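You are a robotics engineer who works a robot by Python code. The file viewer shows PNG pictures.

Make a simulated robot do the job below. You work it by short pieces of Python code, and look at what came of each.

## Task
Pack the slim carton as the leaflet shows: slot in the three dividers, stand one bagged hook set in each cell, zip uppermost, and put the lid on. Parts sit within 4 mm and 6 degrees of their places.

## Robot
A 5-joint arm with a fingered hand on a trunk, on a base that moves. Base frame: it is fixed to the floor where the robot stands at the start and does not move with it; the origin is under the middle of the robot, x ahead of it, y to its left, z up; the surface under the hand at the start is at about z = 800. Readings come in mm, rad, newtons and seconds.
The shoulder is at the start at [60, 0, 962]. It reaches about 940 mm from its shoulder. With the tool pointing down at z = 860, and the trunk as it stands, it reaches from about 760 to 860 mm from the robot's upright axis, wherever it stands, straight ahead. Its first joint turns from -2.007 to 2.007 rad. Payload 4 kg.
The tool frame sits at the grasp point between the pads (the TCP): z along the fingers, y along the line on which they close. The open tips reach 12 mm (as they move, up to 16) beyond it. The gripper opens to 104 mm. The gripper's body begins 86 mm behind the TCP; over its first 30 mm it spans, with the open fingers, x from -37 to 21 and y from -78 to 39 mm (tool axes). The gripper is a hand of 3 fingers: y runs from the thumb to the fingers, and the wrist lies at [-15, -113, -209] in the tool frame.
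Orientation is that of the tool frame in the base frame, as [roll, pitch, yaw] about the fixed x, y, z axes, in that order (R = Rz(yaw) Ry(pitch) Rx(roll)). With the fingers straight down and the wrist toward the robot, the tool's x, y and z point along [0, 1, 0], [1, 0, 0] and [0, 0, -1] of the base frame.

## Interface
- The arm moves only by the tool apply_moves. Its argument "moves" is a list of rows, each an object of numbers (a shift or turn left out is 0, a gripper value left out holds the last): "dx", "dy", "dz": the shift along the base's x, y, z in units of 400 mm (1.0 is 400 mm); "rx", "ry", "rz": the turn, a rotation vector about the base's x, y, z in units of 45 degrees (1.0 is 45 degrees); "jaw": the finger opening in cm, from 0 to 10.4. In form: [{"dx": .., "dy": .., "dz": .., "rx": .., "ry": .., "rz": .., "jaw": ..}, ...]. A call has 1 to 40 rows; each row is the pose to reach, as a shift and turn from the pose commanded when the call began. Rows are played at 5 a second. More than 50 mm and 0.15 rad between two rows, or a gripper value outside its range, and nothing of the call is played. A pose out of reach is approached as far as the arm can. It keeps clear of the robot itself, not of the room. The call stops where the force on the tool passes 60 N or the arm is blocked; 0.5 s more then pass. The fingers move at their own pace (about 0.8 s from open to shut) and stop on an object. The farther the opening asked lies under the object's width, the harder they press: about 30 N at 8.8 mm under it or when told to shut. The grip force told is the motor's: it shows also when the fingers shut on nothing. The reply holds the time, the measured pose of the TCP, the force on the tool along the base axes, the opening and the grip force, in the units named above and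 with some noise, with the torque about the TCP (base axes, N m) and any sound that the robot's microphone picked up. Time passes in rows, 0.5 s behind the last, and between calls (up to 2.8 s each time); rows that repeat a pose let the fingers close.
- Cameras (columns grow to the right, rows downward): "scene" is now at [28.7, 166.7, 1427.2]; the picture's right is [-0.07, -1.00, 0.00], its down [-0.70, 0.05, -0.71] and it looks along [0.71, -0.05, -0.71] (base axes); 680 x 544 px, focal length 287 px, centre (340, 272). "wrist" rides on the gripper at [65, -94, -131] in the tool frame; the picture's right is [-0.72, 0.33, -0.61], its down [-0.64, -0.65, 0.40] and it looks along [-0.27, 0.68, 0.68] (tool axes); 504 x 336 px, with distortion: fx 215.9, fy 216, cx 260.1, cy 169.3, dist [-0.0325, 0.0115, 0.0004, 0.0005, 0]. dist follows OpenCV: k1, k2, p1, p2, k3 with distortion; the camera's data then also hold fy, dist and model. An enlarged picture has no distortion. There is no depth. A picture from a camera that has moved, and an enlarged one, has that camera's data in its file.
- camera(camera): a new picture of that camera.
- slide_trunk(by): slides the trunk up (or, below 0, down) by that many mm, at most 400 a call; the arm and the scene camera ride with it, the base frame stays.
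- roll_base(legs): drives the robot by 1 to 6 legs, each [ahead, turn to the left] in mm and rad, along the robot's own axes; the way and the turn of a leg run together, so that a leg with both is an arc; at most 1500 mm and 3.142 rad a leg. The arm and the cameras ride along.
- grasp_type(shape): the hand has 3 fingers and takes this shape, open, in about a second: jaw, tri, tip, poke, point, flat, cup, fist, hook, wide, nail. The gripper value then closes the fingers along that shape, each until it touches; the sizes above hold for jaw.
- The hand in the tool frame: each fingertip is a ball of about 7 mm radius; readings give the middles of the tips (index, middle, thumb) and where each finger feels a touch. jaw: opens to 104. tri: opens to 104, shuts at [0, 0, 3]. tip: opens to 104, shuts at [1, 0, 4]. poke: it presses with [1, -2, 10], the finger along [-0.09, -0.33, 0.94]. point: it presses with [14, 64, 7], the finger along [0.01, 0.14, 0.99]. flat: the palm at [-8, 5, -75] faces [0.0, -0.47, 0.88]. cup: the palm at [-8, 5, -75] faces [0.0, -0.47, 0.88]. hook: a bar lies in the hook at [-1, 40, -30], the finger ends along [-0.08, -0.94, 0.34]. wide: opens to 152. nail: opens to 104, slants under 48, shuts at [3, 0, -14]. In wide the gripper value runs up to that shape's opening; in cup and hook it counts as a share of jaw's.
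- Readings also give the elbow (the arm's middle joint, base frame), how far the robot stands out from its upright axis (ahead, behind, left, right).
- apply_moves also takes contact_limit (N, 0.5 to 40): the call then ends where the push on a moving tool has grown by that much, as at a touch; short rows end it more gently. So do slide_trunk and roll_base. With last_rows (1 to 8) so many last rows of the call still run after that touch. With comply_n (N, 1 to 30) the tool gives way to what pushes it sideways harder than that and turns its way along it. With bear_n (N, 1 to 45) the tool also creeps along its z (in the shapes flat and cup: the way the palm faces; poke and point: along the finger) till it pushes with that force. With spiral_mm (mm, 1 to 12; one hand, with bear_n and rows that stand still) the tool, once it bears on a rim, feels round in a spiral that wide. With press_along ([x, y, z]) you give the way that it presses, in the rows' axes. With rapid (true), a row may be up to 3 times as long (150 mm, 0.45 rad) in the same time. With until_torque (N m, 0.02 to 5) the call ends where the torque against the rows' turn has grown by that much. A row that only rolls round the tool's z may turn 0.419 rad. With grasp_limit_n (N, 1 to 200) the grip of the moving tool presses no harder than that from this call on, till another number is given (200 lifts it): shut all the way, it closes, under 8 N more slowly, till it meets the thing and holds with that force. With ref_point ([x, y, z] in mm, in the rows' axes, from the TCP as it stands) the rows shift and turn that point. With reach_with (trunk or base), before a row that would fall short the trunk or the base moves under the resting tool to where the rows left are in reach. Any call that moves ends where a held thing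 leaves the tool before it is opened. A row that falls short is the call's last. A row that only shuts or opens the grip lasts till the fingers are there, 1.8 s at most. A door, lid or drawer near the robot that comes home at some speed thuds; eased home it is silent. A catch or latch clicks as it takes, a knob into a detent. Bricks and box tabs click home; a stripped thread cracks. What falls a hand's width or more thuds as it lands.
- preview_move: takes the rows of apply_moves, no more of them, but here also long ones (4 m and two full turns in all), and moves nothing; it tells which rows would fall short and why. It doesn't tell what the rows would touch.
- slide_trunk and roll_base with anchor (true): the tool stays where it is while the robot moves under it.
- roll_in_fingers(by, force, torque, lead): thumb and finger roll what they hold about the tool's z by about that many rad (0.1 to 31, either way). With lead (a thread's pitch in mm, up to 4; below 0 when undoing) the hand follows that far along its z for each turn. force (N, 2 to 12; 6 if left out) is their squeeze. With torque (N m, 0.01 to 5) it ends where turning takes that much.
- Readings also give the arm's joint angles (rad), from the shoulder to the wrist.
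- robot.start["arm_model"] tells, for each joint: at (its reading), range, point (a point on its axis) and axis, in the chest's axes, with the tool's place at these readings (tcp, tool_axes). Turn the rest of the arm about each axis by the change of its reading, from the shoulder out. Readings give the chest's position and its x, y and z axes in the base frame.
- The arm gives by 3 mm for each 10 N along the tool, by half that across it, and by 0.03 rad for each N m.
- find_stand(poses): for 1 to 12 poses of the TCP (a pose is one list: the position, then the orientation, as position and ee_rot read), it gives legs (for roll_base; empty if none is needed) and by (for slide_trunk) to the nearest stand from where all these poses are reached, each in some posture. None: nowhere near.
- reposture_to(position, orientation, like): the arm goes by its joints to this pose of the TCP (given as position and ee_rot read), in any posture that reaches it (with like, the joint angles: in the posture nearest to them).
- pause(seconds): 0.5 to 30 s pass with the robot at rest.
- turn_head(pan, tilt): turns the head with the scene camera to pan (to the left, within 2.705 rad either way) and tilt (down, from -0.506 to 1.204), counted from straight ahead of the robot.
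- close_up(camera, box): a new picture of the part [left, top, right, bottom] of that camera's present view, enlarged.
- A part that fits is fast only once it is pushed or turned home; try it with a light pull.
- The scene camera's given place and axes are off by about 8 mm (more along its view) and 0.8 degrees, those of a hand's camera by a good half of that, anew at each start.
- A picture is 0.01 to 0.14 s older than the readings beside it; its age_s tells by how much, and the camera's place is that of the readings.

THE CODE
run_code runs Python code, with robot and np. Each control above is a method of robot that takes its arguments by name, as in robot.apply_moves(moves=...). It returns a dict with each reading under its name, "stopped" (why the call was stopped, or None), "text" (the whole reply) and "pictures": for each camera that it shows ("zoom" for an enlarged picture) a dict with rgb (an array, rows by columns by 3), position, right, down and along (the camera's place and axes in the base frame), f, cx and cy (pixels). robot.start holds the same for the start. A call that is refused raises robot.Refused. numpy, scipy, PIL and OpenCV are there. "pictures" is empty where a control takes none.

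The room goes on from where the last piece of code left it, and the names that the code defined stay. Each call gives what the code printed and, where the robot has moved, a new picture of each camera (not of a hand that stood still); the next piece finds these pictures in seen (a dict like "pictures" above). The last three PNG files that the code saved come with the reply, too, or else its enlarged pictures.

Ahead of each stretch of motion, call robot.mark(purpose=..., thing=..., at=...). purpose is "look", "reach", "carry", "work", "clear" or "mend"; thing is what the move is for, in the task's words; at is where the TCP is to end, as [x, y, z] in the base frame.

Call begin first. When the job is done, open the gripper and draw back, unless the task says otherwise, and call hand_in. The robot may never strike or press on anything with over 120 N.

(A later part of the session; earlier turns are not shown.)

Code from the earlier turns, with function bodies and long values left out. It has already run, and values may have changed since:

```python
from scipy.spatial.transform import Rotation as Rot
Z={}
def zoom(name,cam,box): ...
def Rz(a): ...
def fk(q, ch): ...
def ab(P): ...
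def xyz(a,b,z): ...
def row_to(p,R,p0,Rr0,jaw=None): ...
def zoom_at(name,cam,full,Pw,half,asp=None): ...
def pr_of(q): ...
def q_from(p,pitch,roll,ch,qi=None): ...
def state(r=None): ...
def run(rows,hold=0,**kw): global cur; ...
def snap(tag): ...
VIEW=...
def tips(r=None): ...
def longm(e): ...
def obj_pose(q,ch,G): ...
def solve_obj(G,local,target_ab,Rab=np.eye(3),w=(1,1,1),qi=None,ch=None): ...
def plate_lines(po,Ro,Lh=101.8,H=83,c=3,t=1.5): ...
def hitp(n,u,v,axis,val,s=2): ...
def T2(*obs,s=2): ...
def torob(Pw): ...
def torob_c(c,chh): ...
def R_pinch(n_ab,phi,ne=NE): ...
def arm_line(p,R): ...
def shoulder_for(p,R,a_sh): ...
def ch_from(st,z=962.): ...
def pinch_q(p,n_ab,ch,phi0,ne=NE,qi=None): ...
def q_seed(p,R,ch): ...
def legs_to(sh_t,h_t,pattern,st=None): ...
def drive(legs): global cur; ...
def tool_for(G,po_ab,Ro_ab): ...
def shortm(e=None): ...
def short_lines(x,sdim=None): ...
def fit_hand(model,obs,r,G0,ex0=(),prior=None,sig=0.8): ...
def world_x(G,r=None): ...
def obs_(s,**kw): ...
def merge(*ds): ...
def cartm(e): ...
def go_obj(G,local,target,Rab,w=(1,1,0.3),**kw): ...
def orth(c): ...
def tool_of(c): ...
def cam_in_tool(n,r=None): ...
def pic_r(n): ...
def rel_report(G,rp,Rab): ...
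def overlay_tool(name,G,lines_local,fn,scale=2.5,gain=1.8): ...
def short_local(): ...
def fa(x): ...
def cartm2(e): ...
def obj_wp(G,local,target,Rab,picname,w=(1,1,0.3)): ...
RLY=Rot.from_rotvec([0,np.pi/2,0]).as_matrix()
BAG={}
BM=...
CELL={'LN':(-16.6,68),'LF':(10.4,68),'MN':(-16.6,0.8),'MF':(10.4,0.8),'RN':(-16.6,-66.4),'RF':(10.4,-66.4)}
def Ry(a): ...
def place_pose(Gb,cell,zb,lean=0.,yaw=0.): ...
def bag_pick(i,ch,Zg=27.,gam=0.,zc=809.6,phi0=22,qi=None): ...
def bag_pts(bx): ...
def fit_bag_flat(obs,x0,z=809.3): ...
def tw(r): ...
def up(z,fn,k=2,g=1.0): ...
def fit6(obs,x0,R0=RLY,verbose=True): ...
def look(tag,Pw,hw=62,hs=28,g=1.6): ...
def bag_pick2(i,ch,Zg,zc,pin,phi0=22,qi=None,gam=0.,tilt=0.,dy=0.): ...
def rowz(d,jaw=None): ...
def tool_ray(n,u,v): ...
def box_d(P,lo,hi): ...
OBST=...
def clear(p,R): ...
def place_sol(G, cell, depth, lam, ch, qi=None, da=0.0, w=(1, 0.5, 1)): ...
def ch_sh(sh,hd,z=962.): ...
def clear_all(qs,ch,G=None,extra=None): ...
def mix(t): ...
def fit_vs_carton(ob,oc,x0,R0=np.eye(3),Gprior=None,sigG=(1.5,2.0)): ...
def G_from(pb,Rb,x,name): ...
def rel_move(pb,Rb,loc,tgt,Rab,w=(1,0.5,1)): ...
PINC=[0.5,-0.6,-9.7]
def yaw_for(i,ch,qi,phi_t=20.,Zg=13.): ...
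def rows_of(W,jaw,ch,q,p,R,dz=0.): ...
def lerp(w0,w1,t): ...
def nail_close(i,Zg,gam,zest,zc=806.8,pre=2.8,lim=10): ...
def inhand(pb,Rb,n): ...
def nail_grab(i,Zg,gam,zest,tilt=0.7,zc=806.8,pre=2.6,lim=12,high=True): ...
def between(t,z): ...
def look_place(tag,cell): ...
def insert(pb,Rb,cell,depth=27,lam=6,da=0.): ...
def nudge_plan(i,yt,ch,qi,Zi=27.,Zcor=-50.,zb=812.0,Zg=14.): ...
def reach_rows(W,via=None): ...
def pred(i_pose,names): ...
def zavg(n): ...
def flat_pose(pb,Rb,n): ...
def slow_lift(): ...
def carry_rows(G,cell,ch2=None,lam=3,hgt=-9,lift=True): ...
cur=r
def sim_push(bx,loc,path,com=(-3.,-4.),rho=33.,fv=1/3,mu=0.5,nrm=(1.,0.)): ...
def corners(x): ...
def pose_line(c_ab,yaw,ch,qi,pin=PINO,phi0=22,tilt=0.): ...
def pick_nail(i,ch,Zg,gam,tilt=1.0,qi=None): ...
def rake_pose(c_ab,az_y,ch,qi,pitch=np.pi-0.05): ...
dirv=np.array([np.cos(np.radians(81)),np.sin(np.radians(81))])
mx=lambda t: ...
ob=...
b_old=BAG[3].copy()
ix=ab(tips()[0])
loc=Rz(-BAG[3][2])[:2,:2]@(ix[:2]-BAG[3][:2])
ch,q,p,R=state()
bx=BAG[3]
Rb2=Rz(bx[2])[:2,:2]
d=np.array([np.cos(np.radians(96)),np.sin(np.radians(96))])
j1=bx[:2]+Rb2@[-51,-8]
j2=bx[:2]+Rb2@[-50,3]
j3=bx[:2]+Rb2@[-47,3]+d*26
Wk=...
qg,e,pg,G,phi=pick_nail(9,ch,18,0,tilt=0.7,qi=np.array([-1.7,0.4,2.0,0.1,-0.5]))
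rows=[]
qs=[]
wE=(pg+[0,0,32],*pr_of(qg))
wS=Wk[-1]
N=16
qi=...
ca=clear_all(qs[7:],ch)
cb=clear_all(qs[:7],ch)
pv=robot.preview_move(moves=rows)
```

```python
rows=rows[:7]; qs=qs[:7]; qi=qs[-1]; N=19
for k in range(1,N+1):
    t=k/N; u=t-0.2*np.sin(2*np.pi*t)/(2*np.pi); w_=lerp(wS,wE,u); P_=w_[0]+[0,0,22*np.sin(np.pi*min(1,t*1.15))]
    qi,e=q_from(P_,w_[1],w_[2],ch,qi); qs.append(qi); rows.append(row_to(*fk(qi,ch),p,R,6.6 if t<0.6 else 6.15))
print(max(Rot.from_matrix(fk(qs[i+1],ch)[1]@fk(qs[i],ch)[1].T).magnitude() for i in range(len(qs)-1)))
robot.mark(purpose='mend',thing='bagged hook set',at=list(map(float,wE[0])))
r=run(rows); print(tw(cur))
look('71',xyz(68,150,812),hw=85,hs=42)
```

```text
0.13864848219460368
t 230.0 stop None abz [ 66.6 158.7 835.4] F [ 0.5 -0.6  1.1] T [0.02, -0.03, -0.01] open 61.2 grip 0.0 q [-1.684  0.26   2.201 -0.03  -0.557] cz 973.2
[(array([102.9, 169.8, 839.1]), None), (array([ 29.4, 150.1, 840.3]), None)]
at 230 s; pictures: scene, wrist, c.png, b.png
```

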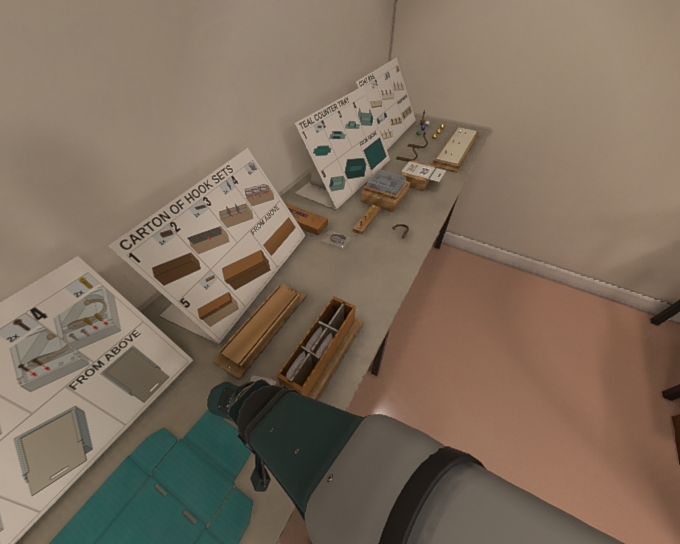

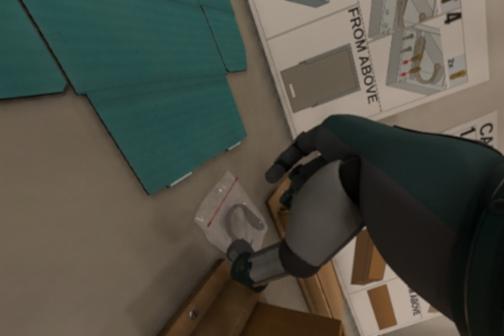

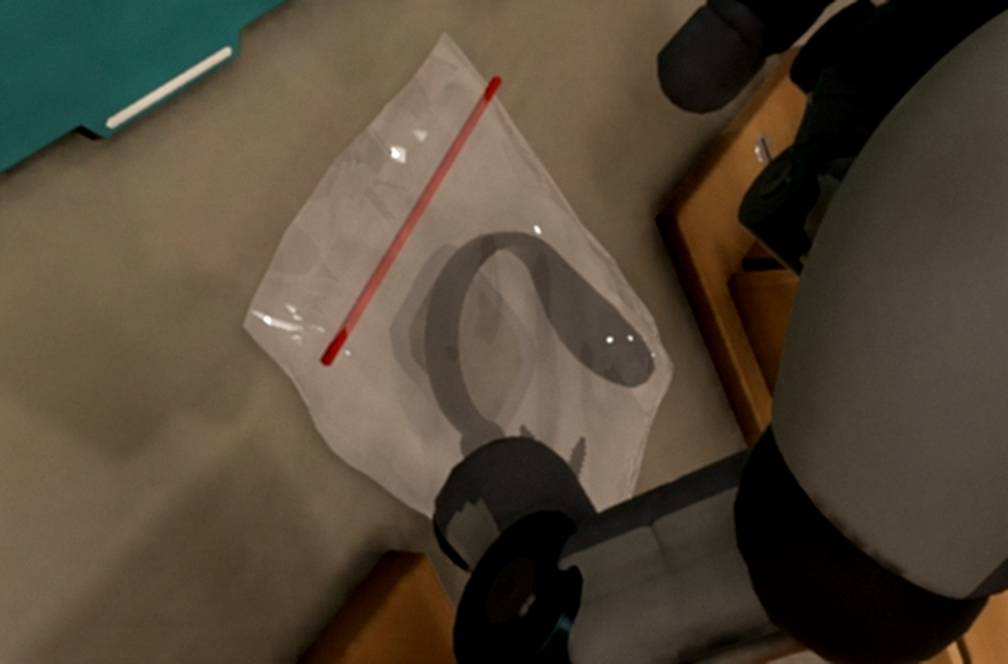

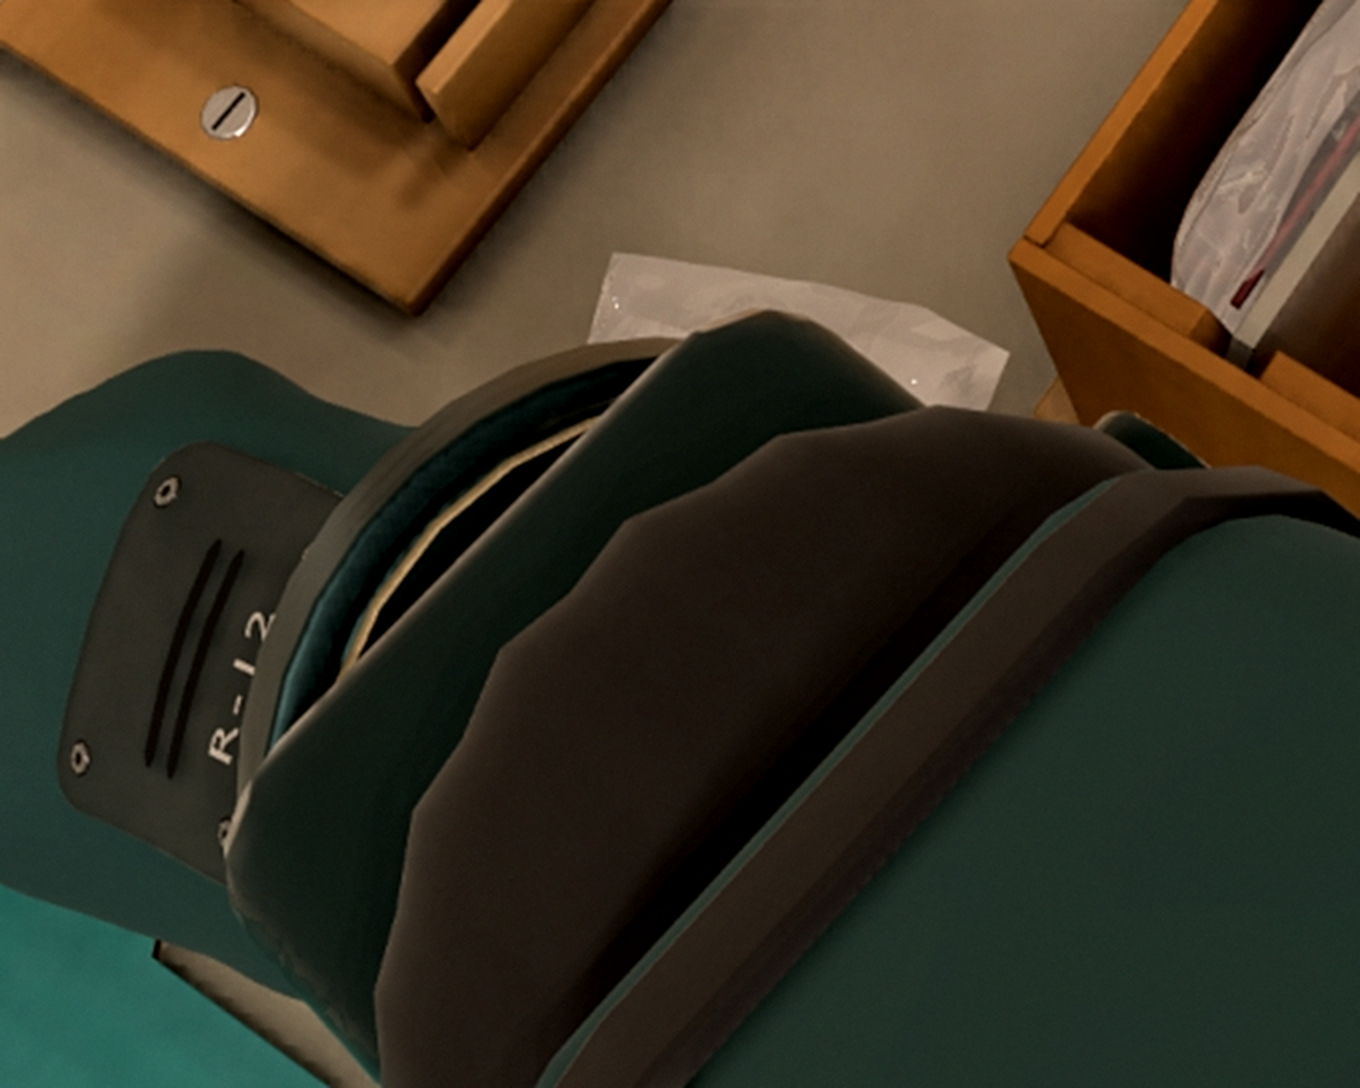

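```python
ob=obs_(2,zL=[('v71a',326,364)],zR=[('v71a',497,78)],tl=[('v71a',243,324)],tr=[('v71a',445,32)],br=[('v71a',673,368),('v71h',613,253)],bl=[('v71h',1009,353)])
pb,Rb=fit6(ob,[71,145,810,0,0,1.85]); bf=fit_bag_flat(ob,BAG[9]); print(ab(pic_r('v71a')['position']), ab(state()[2]), ab(np.array(cur['position'])))
d_=ab(state()[2])-ab(pic_r('v71a')['position']); BAG[3]=bf+np.r_[d_[:2]*0.7,0]
ch,q,p,R=state(); qg,e,pg,G,phi=pick_nail(3,ch,18,0,tilt=0.7,qi=q); print(phi,ab(pg),qg,{k:v for k,v in clear(*fk(qg,ch)).items() if v[0]<30})
```

```text
pos [ 66.1 144.9 814.6] rot deg [ -0.5   2.2 104.3] off [2.9 1.1 1.4] res [-0.6 -1.   1.2 -0.7  0.6  1.3 -0.9  0.6  0.  -0.9  0.9 -0.4 -0.5  0.5  1.9  0.7  0.9]
bag [ 70.6 143.3] 105.6 [ 0.  -2.7 -0.3 -0.7  2.9  0.1 -1.5  0.5 -6.1 -8.2  4.4 -0.1  3.7 -2.8]
[ 65.432 160.032 836.795] [ 66.735 158.52  836.421] [ 66.637 158.74  835.4  ]
-20.233827746838944 [ 68.201 156.065 804.065] [-1.68   0.34   2.211 -0.122 -0.557] {'carton': (26.6, 34), 'holder': (10.5, 3), 'table': (3.8, 3), 'fence': (22.9, 5)}
at 230 s; pictures: none, as the robot has not moved
```

```python
G3=nail_grab(3,14,0,zavg('v71a'),high=True,lim=10)
if cur['force'][2]>2.0 and cur['finger_force']>2: slow_lift()
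look('72',xyz(68,150,815),hw=70,hs=42)
```

```text
phi -20.6 Pc [ 69.  153.1 807. ]
t 231.7 stop None abz [ 71.4 152.2 804.1] F [0.3 1.8 8. ] T [0.09, -0.06, -0.02] open 57.6 grip 4.8 q [-1.674  0.351  2.204 -0.136 -0.569] cz 973.3
    touch: [[2.0, 31.2, -1.0], -, [2.5, -30.7, -1.1]]
[(array([103.4, 163.9, 809.9]), array([-2.5, -1.1, -5.7])), (array([ 37.9, 144.9, 810.4]), array([ 3.2,  1.7, -6. ]))] [[0.3, 33.9, -6.5], [-8.4, -3.2, -53.1], [-0.4, -34.3, -6.4]] [[2.0, 31.2, -1.0], None, [2.5, -30.7, -1.1]]
t 235.4 stop None abz [ 69.2 150.1 805.7] F [ 0.4 -0.4 -0.7] T [-0.01, 0.0, 0.05] open 54.9 grip 8.8 q [-1.672  0.34   2.203 -0.119 -0.571] cz 973.2
    touch: [[1.2, 27.6, -4.0], -, [-0.9, -28.1, -4.2]]
[(array([ 97.9, 162.1, 813. ]), array([-2.8, -2.1, -4.3])), (array([ 37.2, 144.8, 816.4]), array([ 4.9, -1.7, -6.1]))] [[0.8, 30.8, -8.5], [-9.2, -2.7, -54.6], [-0.3, -32.4, -10.9]] [[1.2, 27.6, -4.0], None, [-0.9, -28.1, -4.2]]
at 235 s; pictures: scene, wrist, c.png, b.png
```

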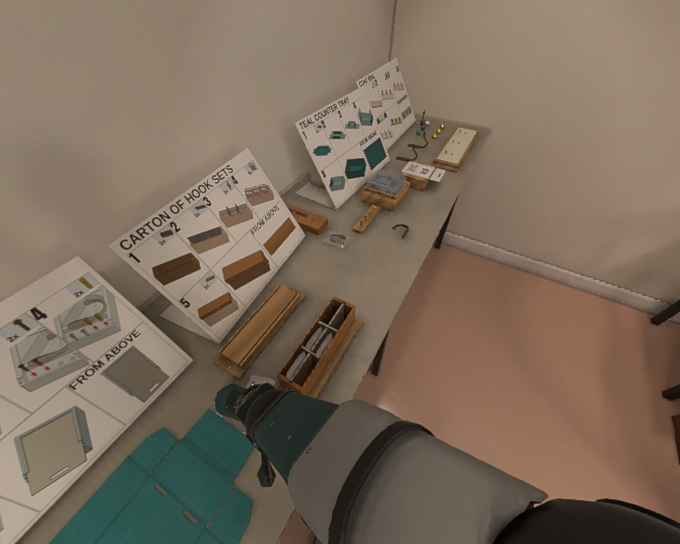

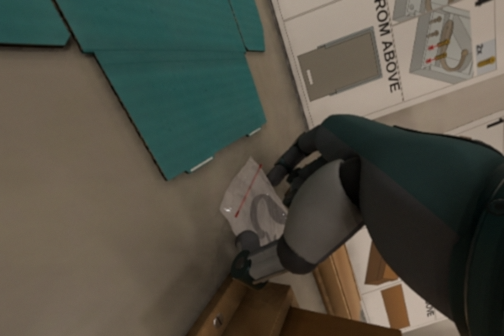

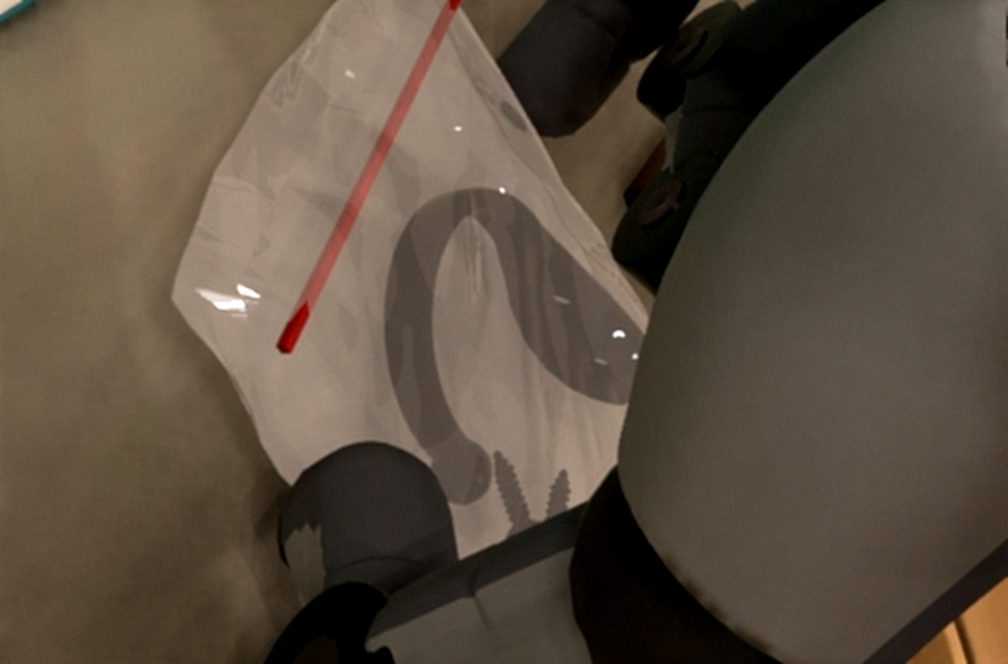

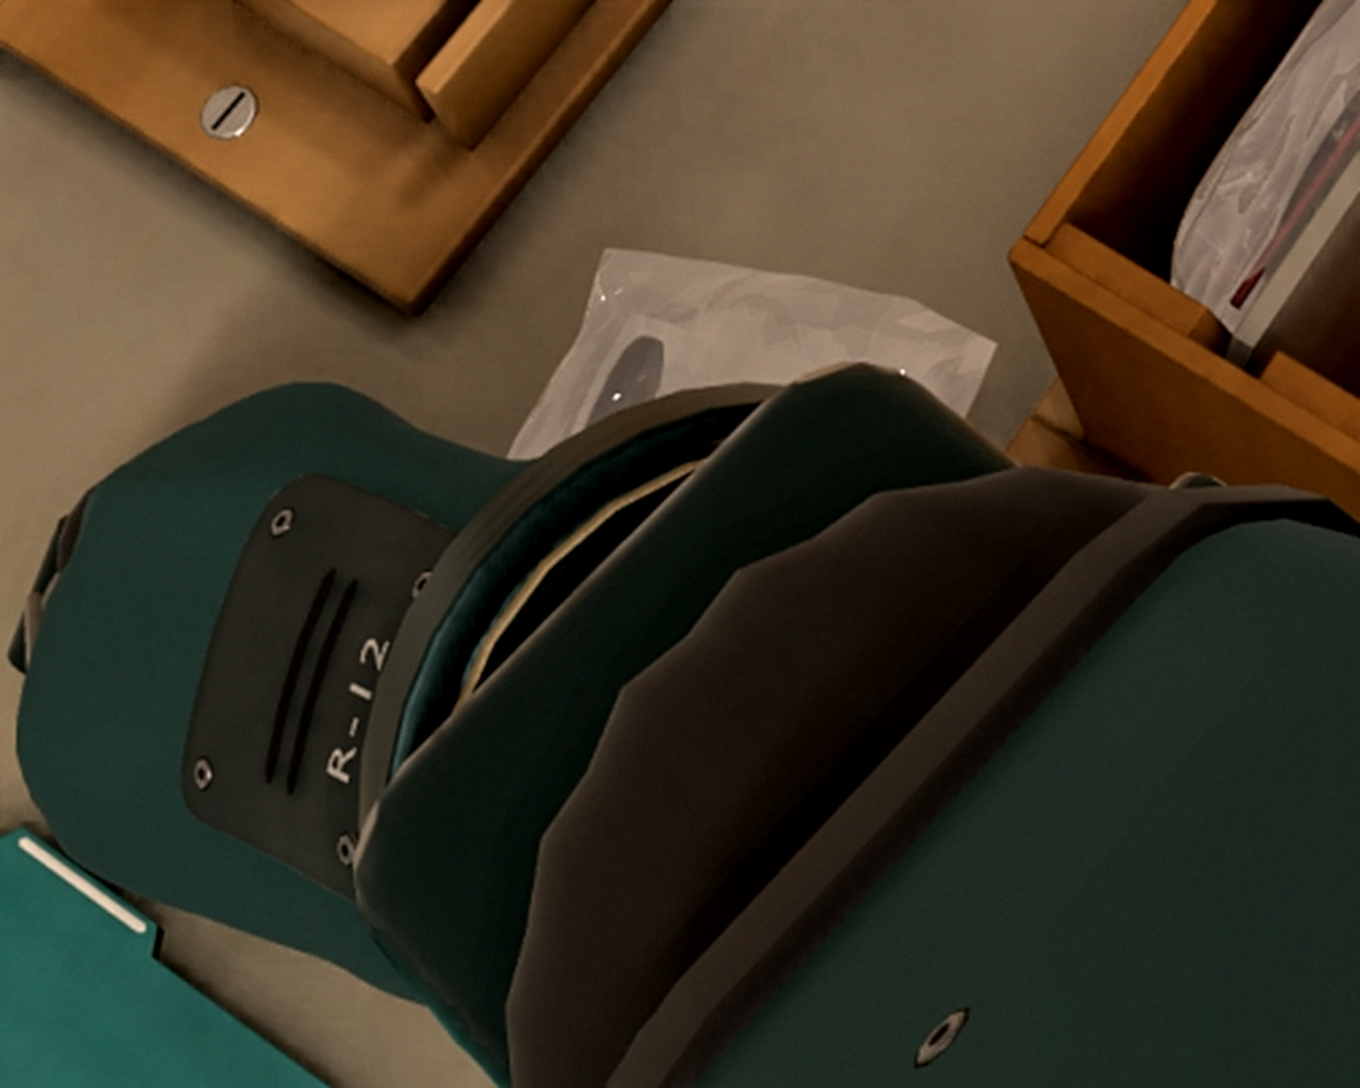

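```python
robot.mark(purpose='carry',thing='bagged hook set',at=list(map(float,np.array(cur['position'])+[0,0,32])))
r=run([{'dz':d/400} for d in (0.7,2,5,10,19,32)])
print(tw(cur),cur['fingertips'],cur.get('touch'))
w,s=snap('v73'); za=zoom('v73a','wrist',[190,140,355,250]); VIEW['v73a']='73w'; up(za,'/tmp/c.png',2,1.6)
zh=zoom_at('v73h','scene',s,xyz(70,135,845),42); VIEW['v73h']='73s'; up(zh,'/tmp/b.png',2,1.6)
```

```text
t 237.3 stop stopped in row 6: the held thing left the tool; the commanded pose is now the measured one abz [ 68.  151.7 835.9] F [1.2 0.3 0.4] T [-0.03, 0.03, 0.02] open 44.1 grip 0.1 q [-1.67   0.271  2.192 -0.037 -0.567] cz 973.2
    stopped in row 6: the held thing left the tool; the commanded pose is now the measured one
[(array([ 95.6, 165.5, 848.4]), None), (array([ 36. , 148.9, 848.5]), None)] [[1.0, 30.1, -14.0], [-8.5, -4.9, -48.5], [1.2, -31.7, -13.6]] None
at 237 s; pictures: scene, wrist, c.png, b.png
```

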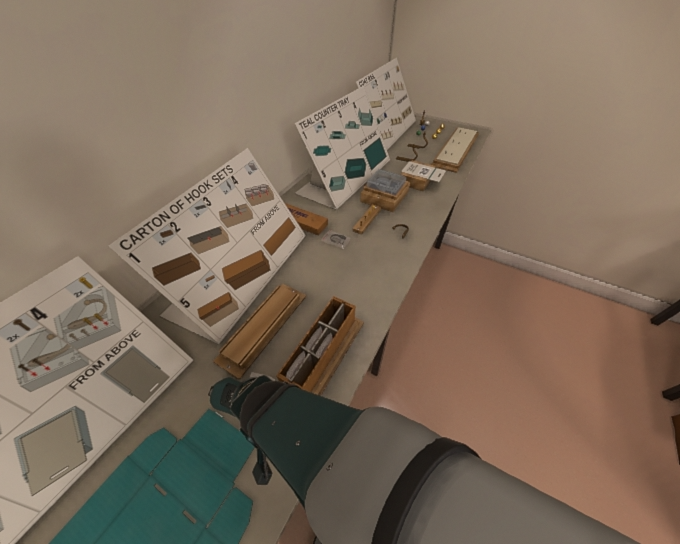

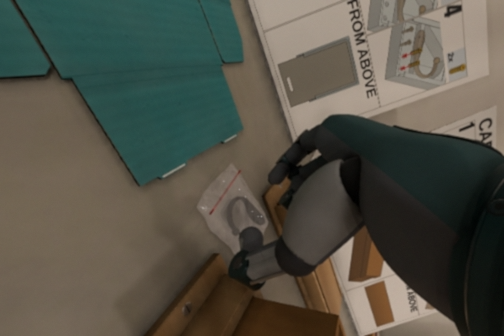

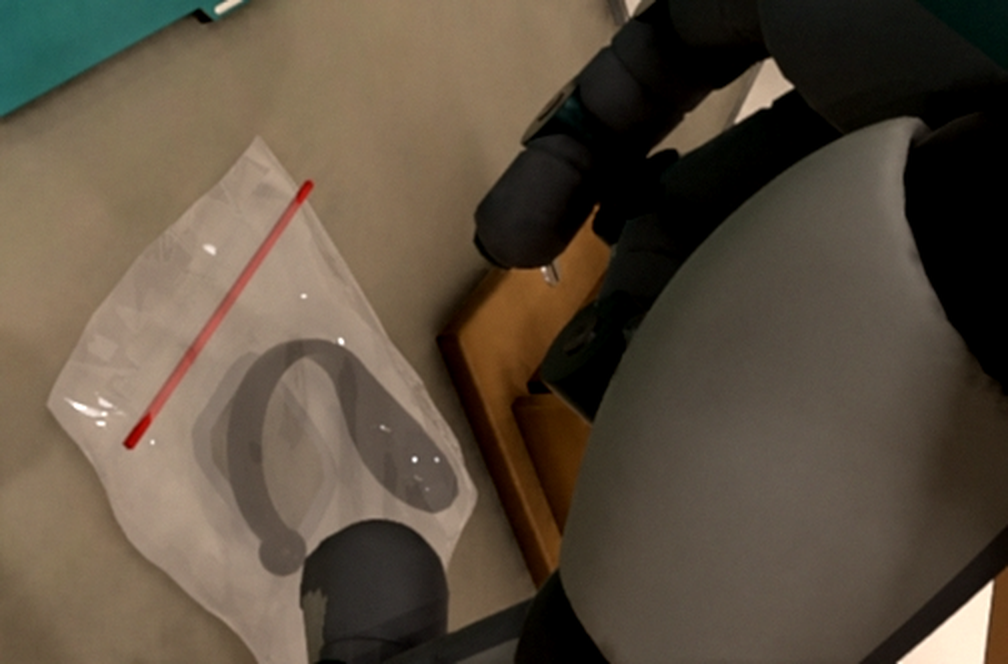

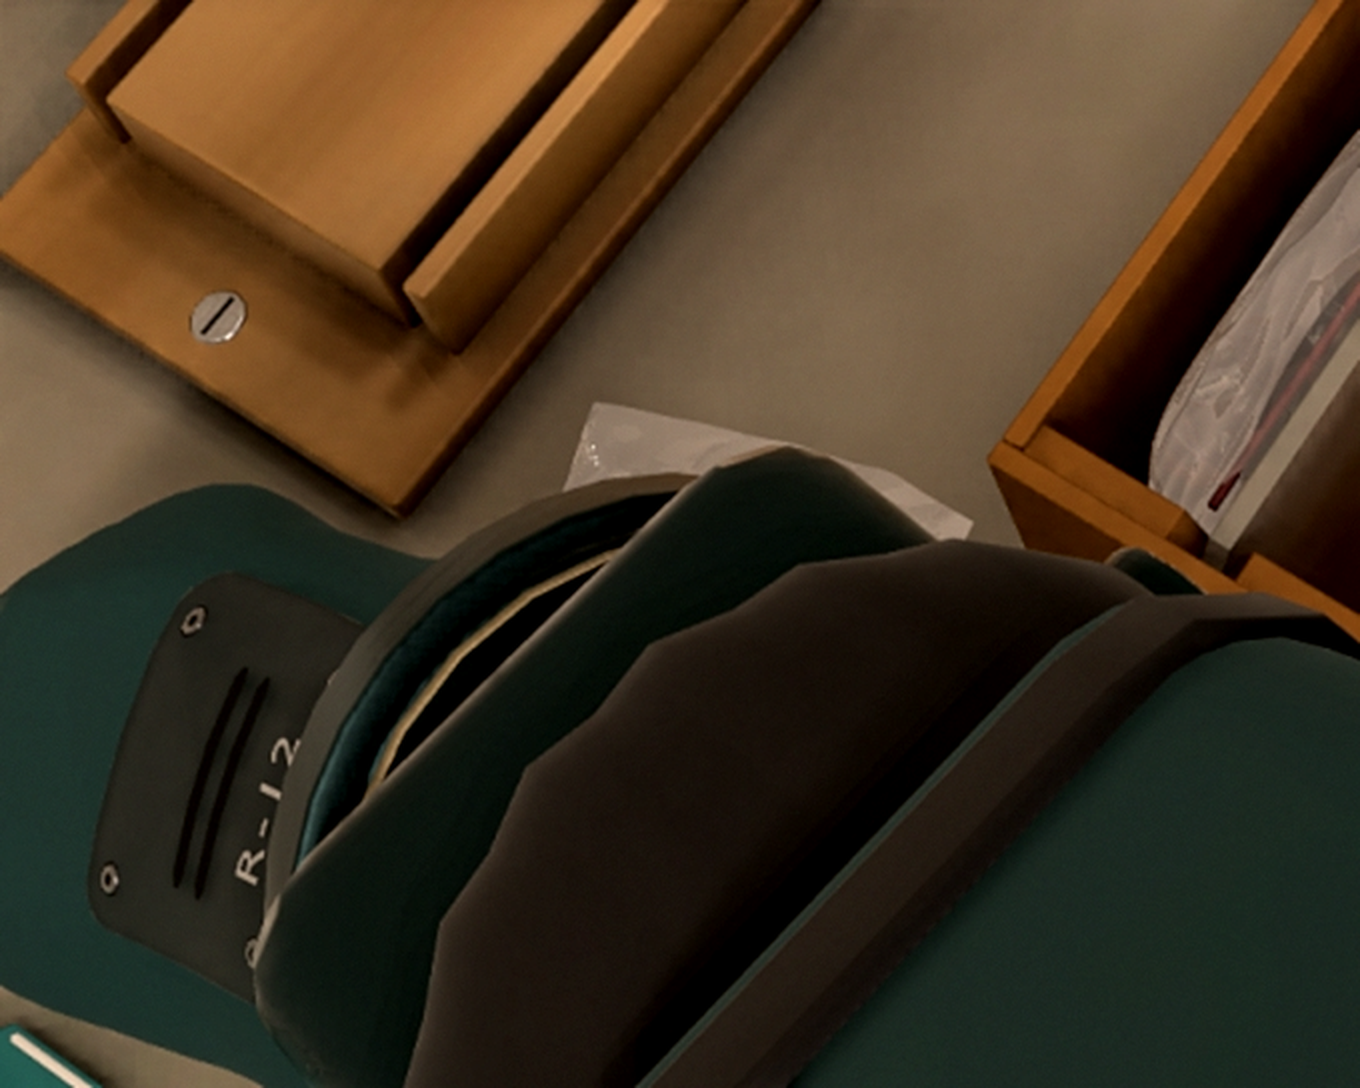

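```python
import inspect
print(BM); print(BAG); print(CELL); print(PINC, RLY)
look('74',xyz(74,137,808))
```

```text
{'zL': array([-3.247, 27.414, 31.546]), 'zR': array([ -3.141, -26.89 ,  31.624]), 'ball': array([-0.105, 16.011, -3.096]), 'bl': array([  3.538,  28.93 , -40.645]), 'br': array([  4.903, -28.293, -40.251]), 'tl': array([ 2.913, 28.587, 40.326]), 'tr': array([  4.089, -29.582,  40.071])}
{1: array([ -48.974, -246.   ,    0.025]), 2: array([  63.5  , -262.   ,    0.209]), 3: array([ 71.536, 142.278,   1.843]), 4: array([  63.68 , -364.348,    0.225]), 5: array([ 168.666, -359.743,    0.028]), 6: array([356.338, 633.386,   0.294]), 9: array([ 71.   , 145.5  ,   1.847])}
{'LN': (-16.6, 68), 'LF': (10.4, 68), 'MN': (-16.6, 0.8), 'MF': (10.4, 0.8), 'RN': (-16.6, -66.4), 'RF': (10.4, -66.4)}
[0.5, -0.6, -9.7] [[ 0.  0.  1.]
 [ 0.  1.  0.]
 [-1.  0.  0.]]
at 237 s; pictures: c.png, b.png
```

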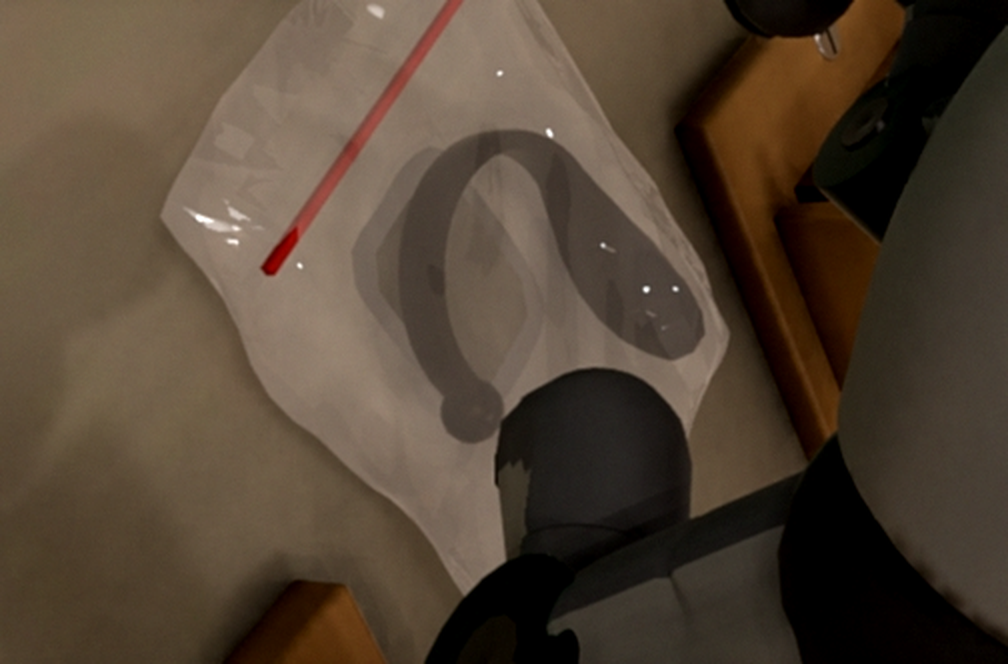

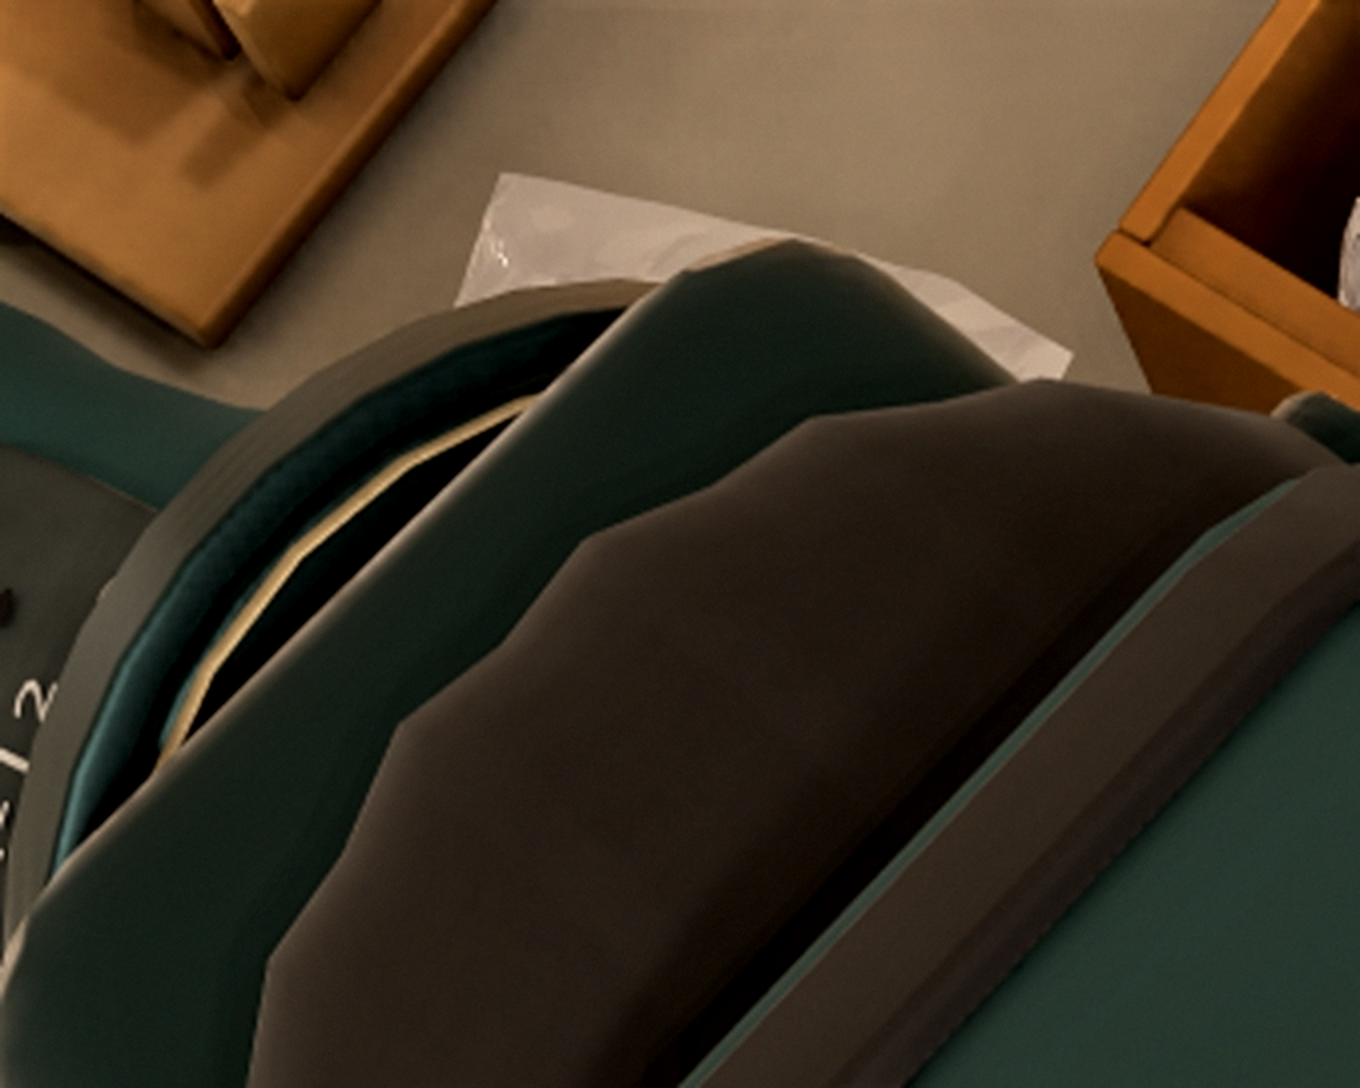

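```python
ob=obs_(2,zL=[('v74a',270,270)],tl=[('v74a',162,216)],br=[('v74a',729,336),('v74h',502,174)],bl=[('v74h',1073,355)],ball=[('v74a',472,411)])
ob2=obs_(2,zL=[('v73a',129,446)],zR=[('v73a',309,183)],tl=[('v73a',47,405)],tr=[('v73a',258,135)],br=[('v73a',478,494),('v73h',593,403)],ball=[('v73a',282,552)],bl=[('v73h',973,523)])
pb,Rb=fit6(ob2,np.r_[74,137,809,0,0,np.radians(105)])
print(pb,np.degrees(np.arctan2(Rb[1,2],Rb[0,2])))
pb_,Rb_=fit6(ob,np.r_[74,137,809,0,0,np.radians(105)])
print(pb_,np.degrees(np.arctan2(Rb_[1,2],Rb_[0,2])))
up(Z['v74w'],'/tmp/a.png',2,1.4); up(Z['v74s'],'/tmp/b.png',2,1.4)
```

```text
pos [ 76.2 138.7 811.2] rot deg [ -1.5   0.8 101.7] off [1.3 2.9 0.4] res [-1.8 -0.5  1.4 -0.6  0.   0.2 -0.3  0.9 -1.3 -1.3  0.9 -0.3  2.1  0.8 -0.5  0.2  0.9  2.   0.3]
[ 76.2   138.693 811.211] 101.69387578397182
pos [ 76.2 138.6 811.2] rot deg [ -1.3   0.4 101.5] off [1.6 2.9 0.2] res [-1.9 -0.4  0.6  0.1 -1.3 -1.8  0.6 -1.1 -0.3  1.   2.4  1.4  1.1  2.   0.1]
[ 76.222 138.6   811.238] 101.52526269163779
at 237 s; pictures: a.png, b.png
```

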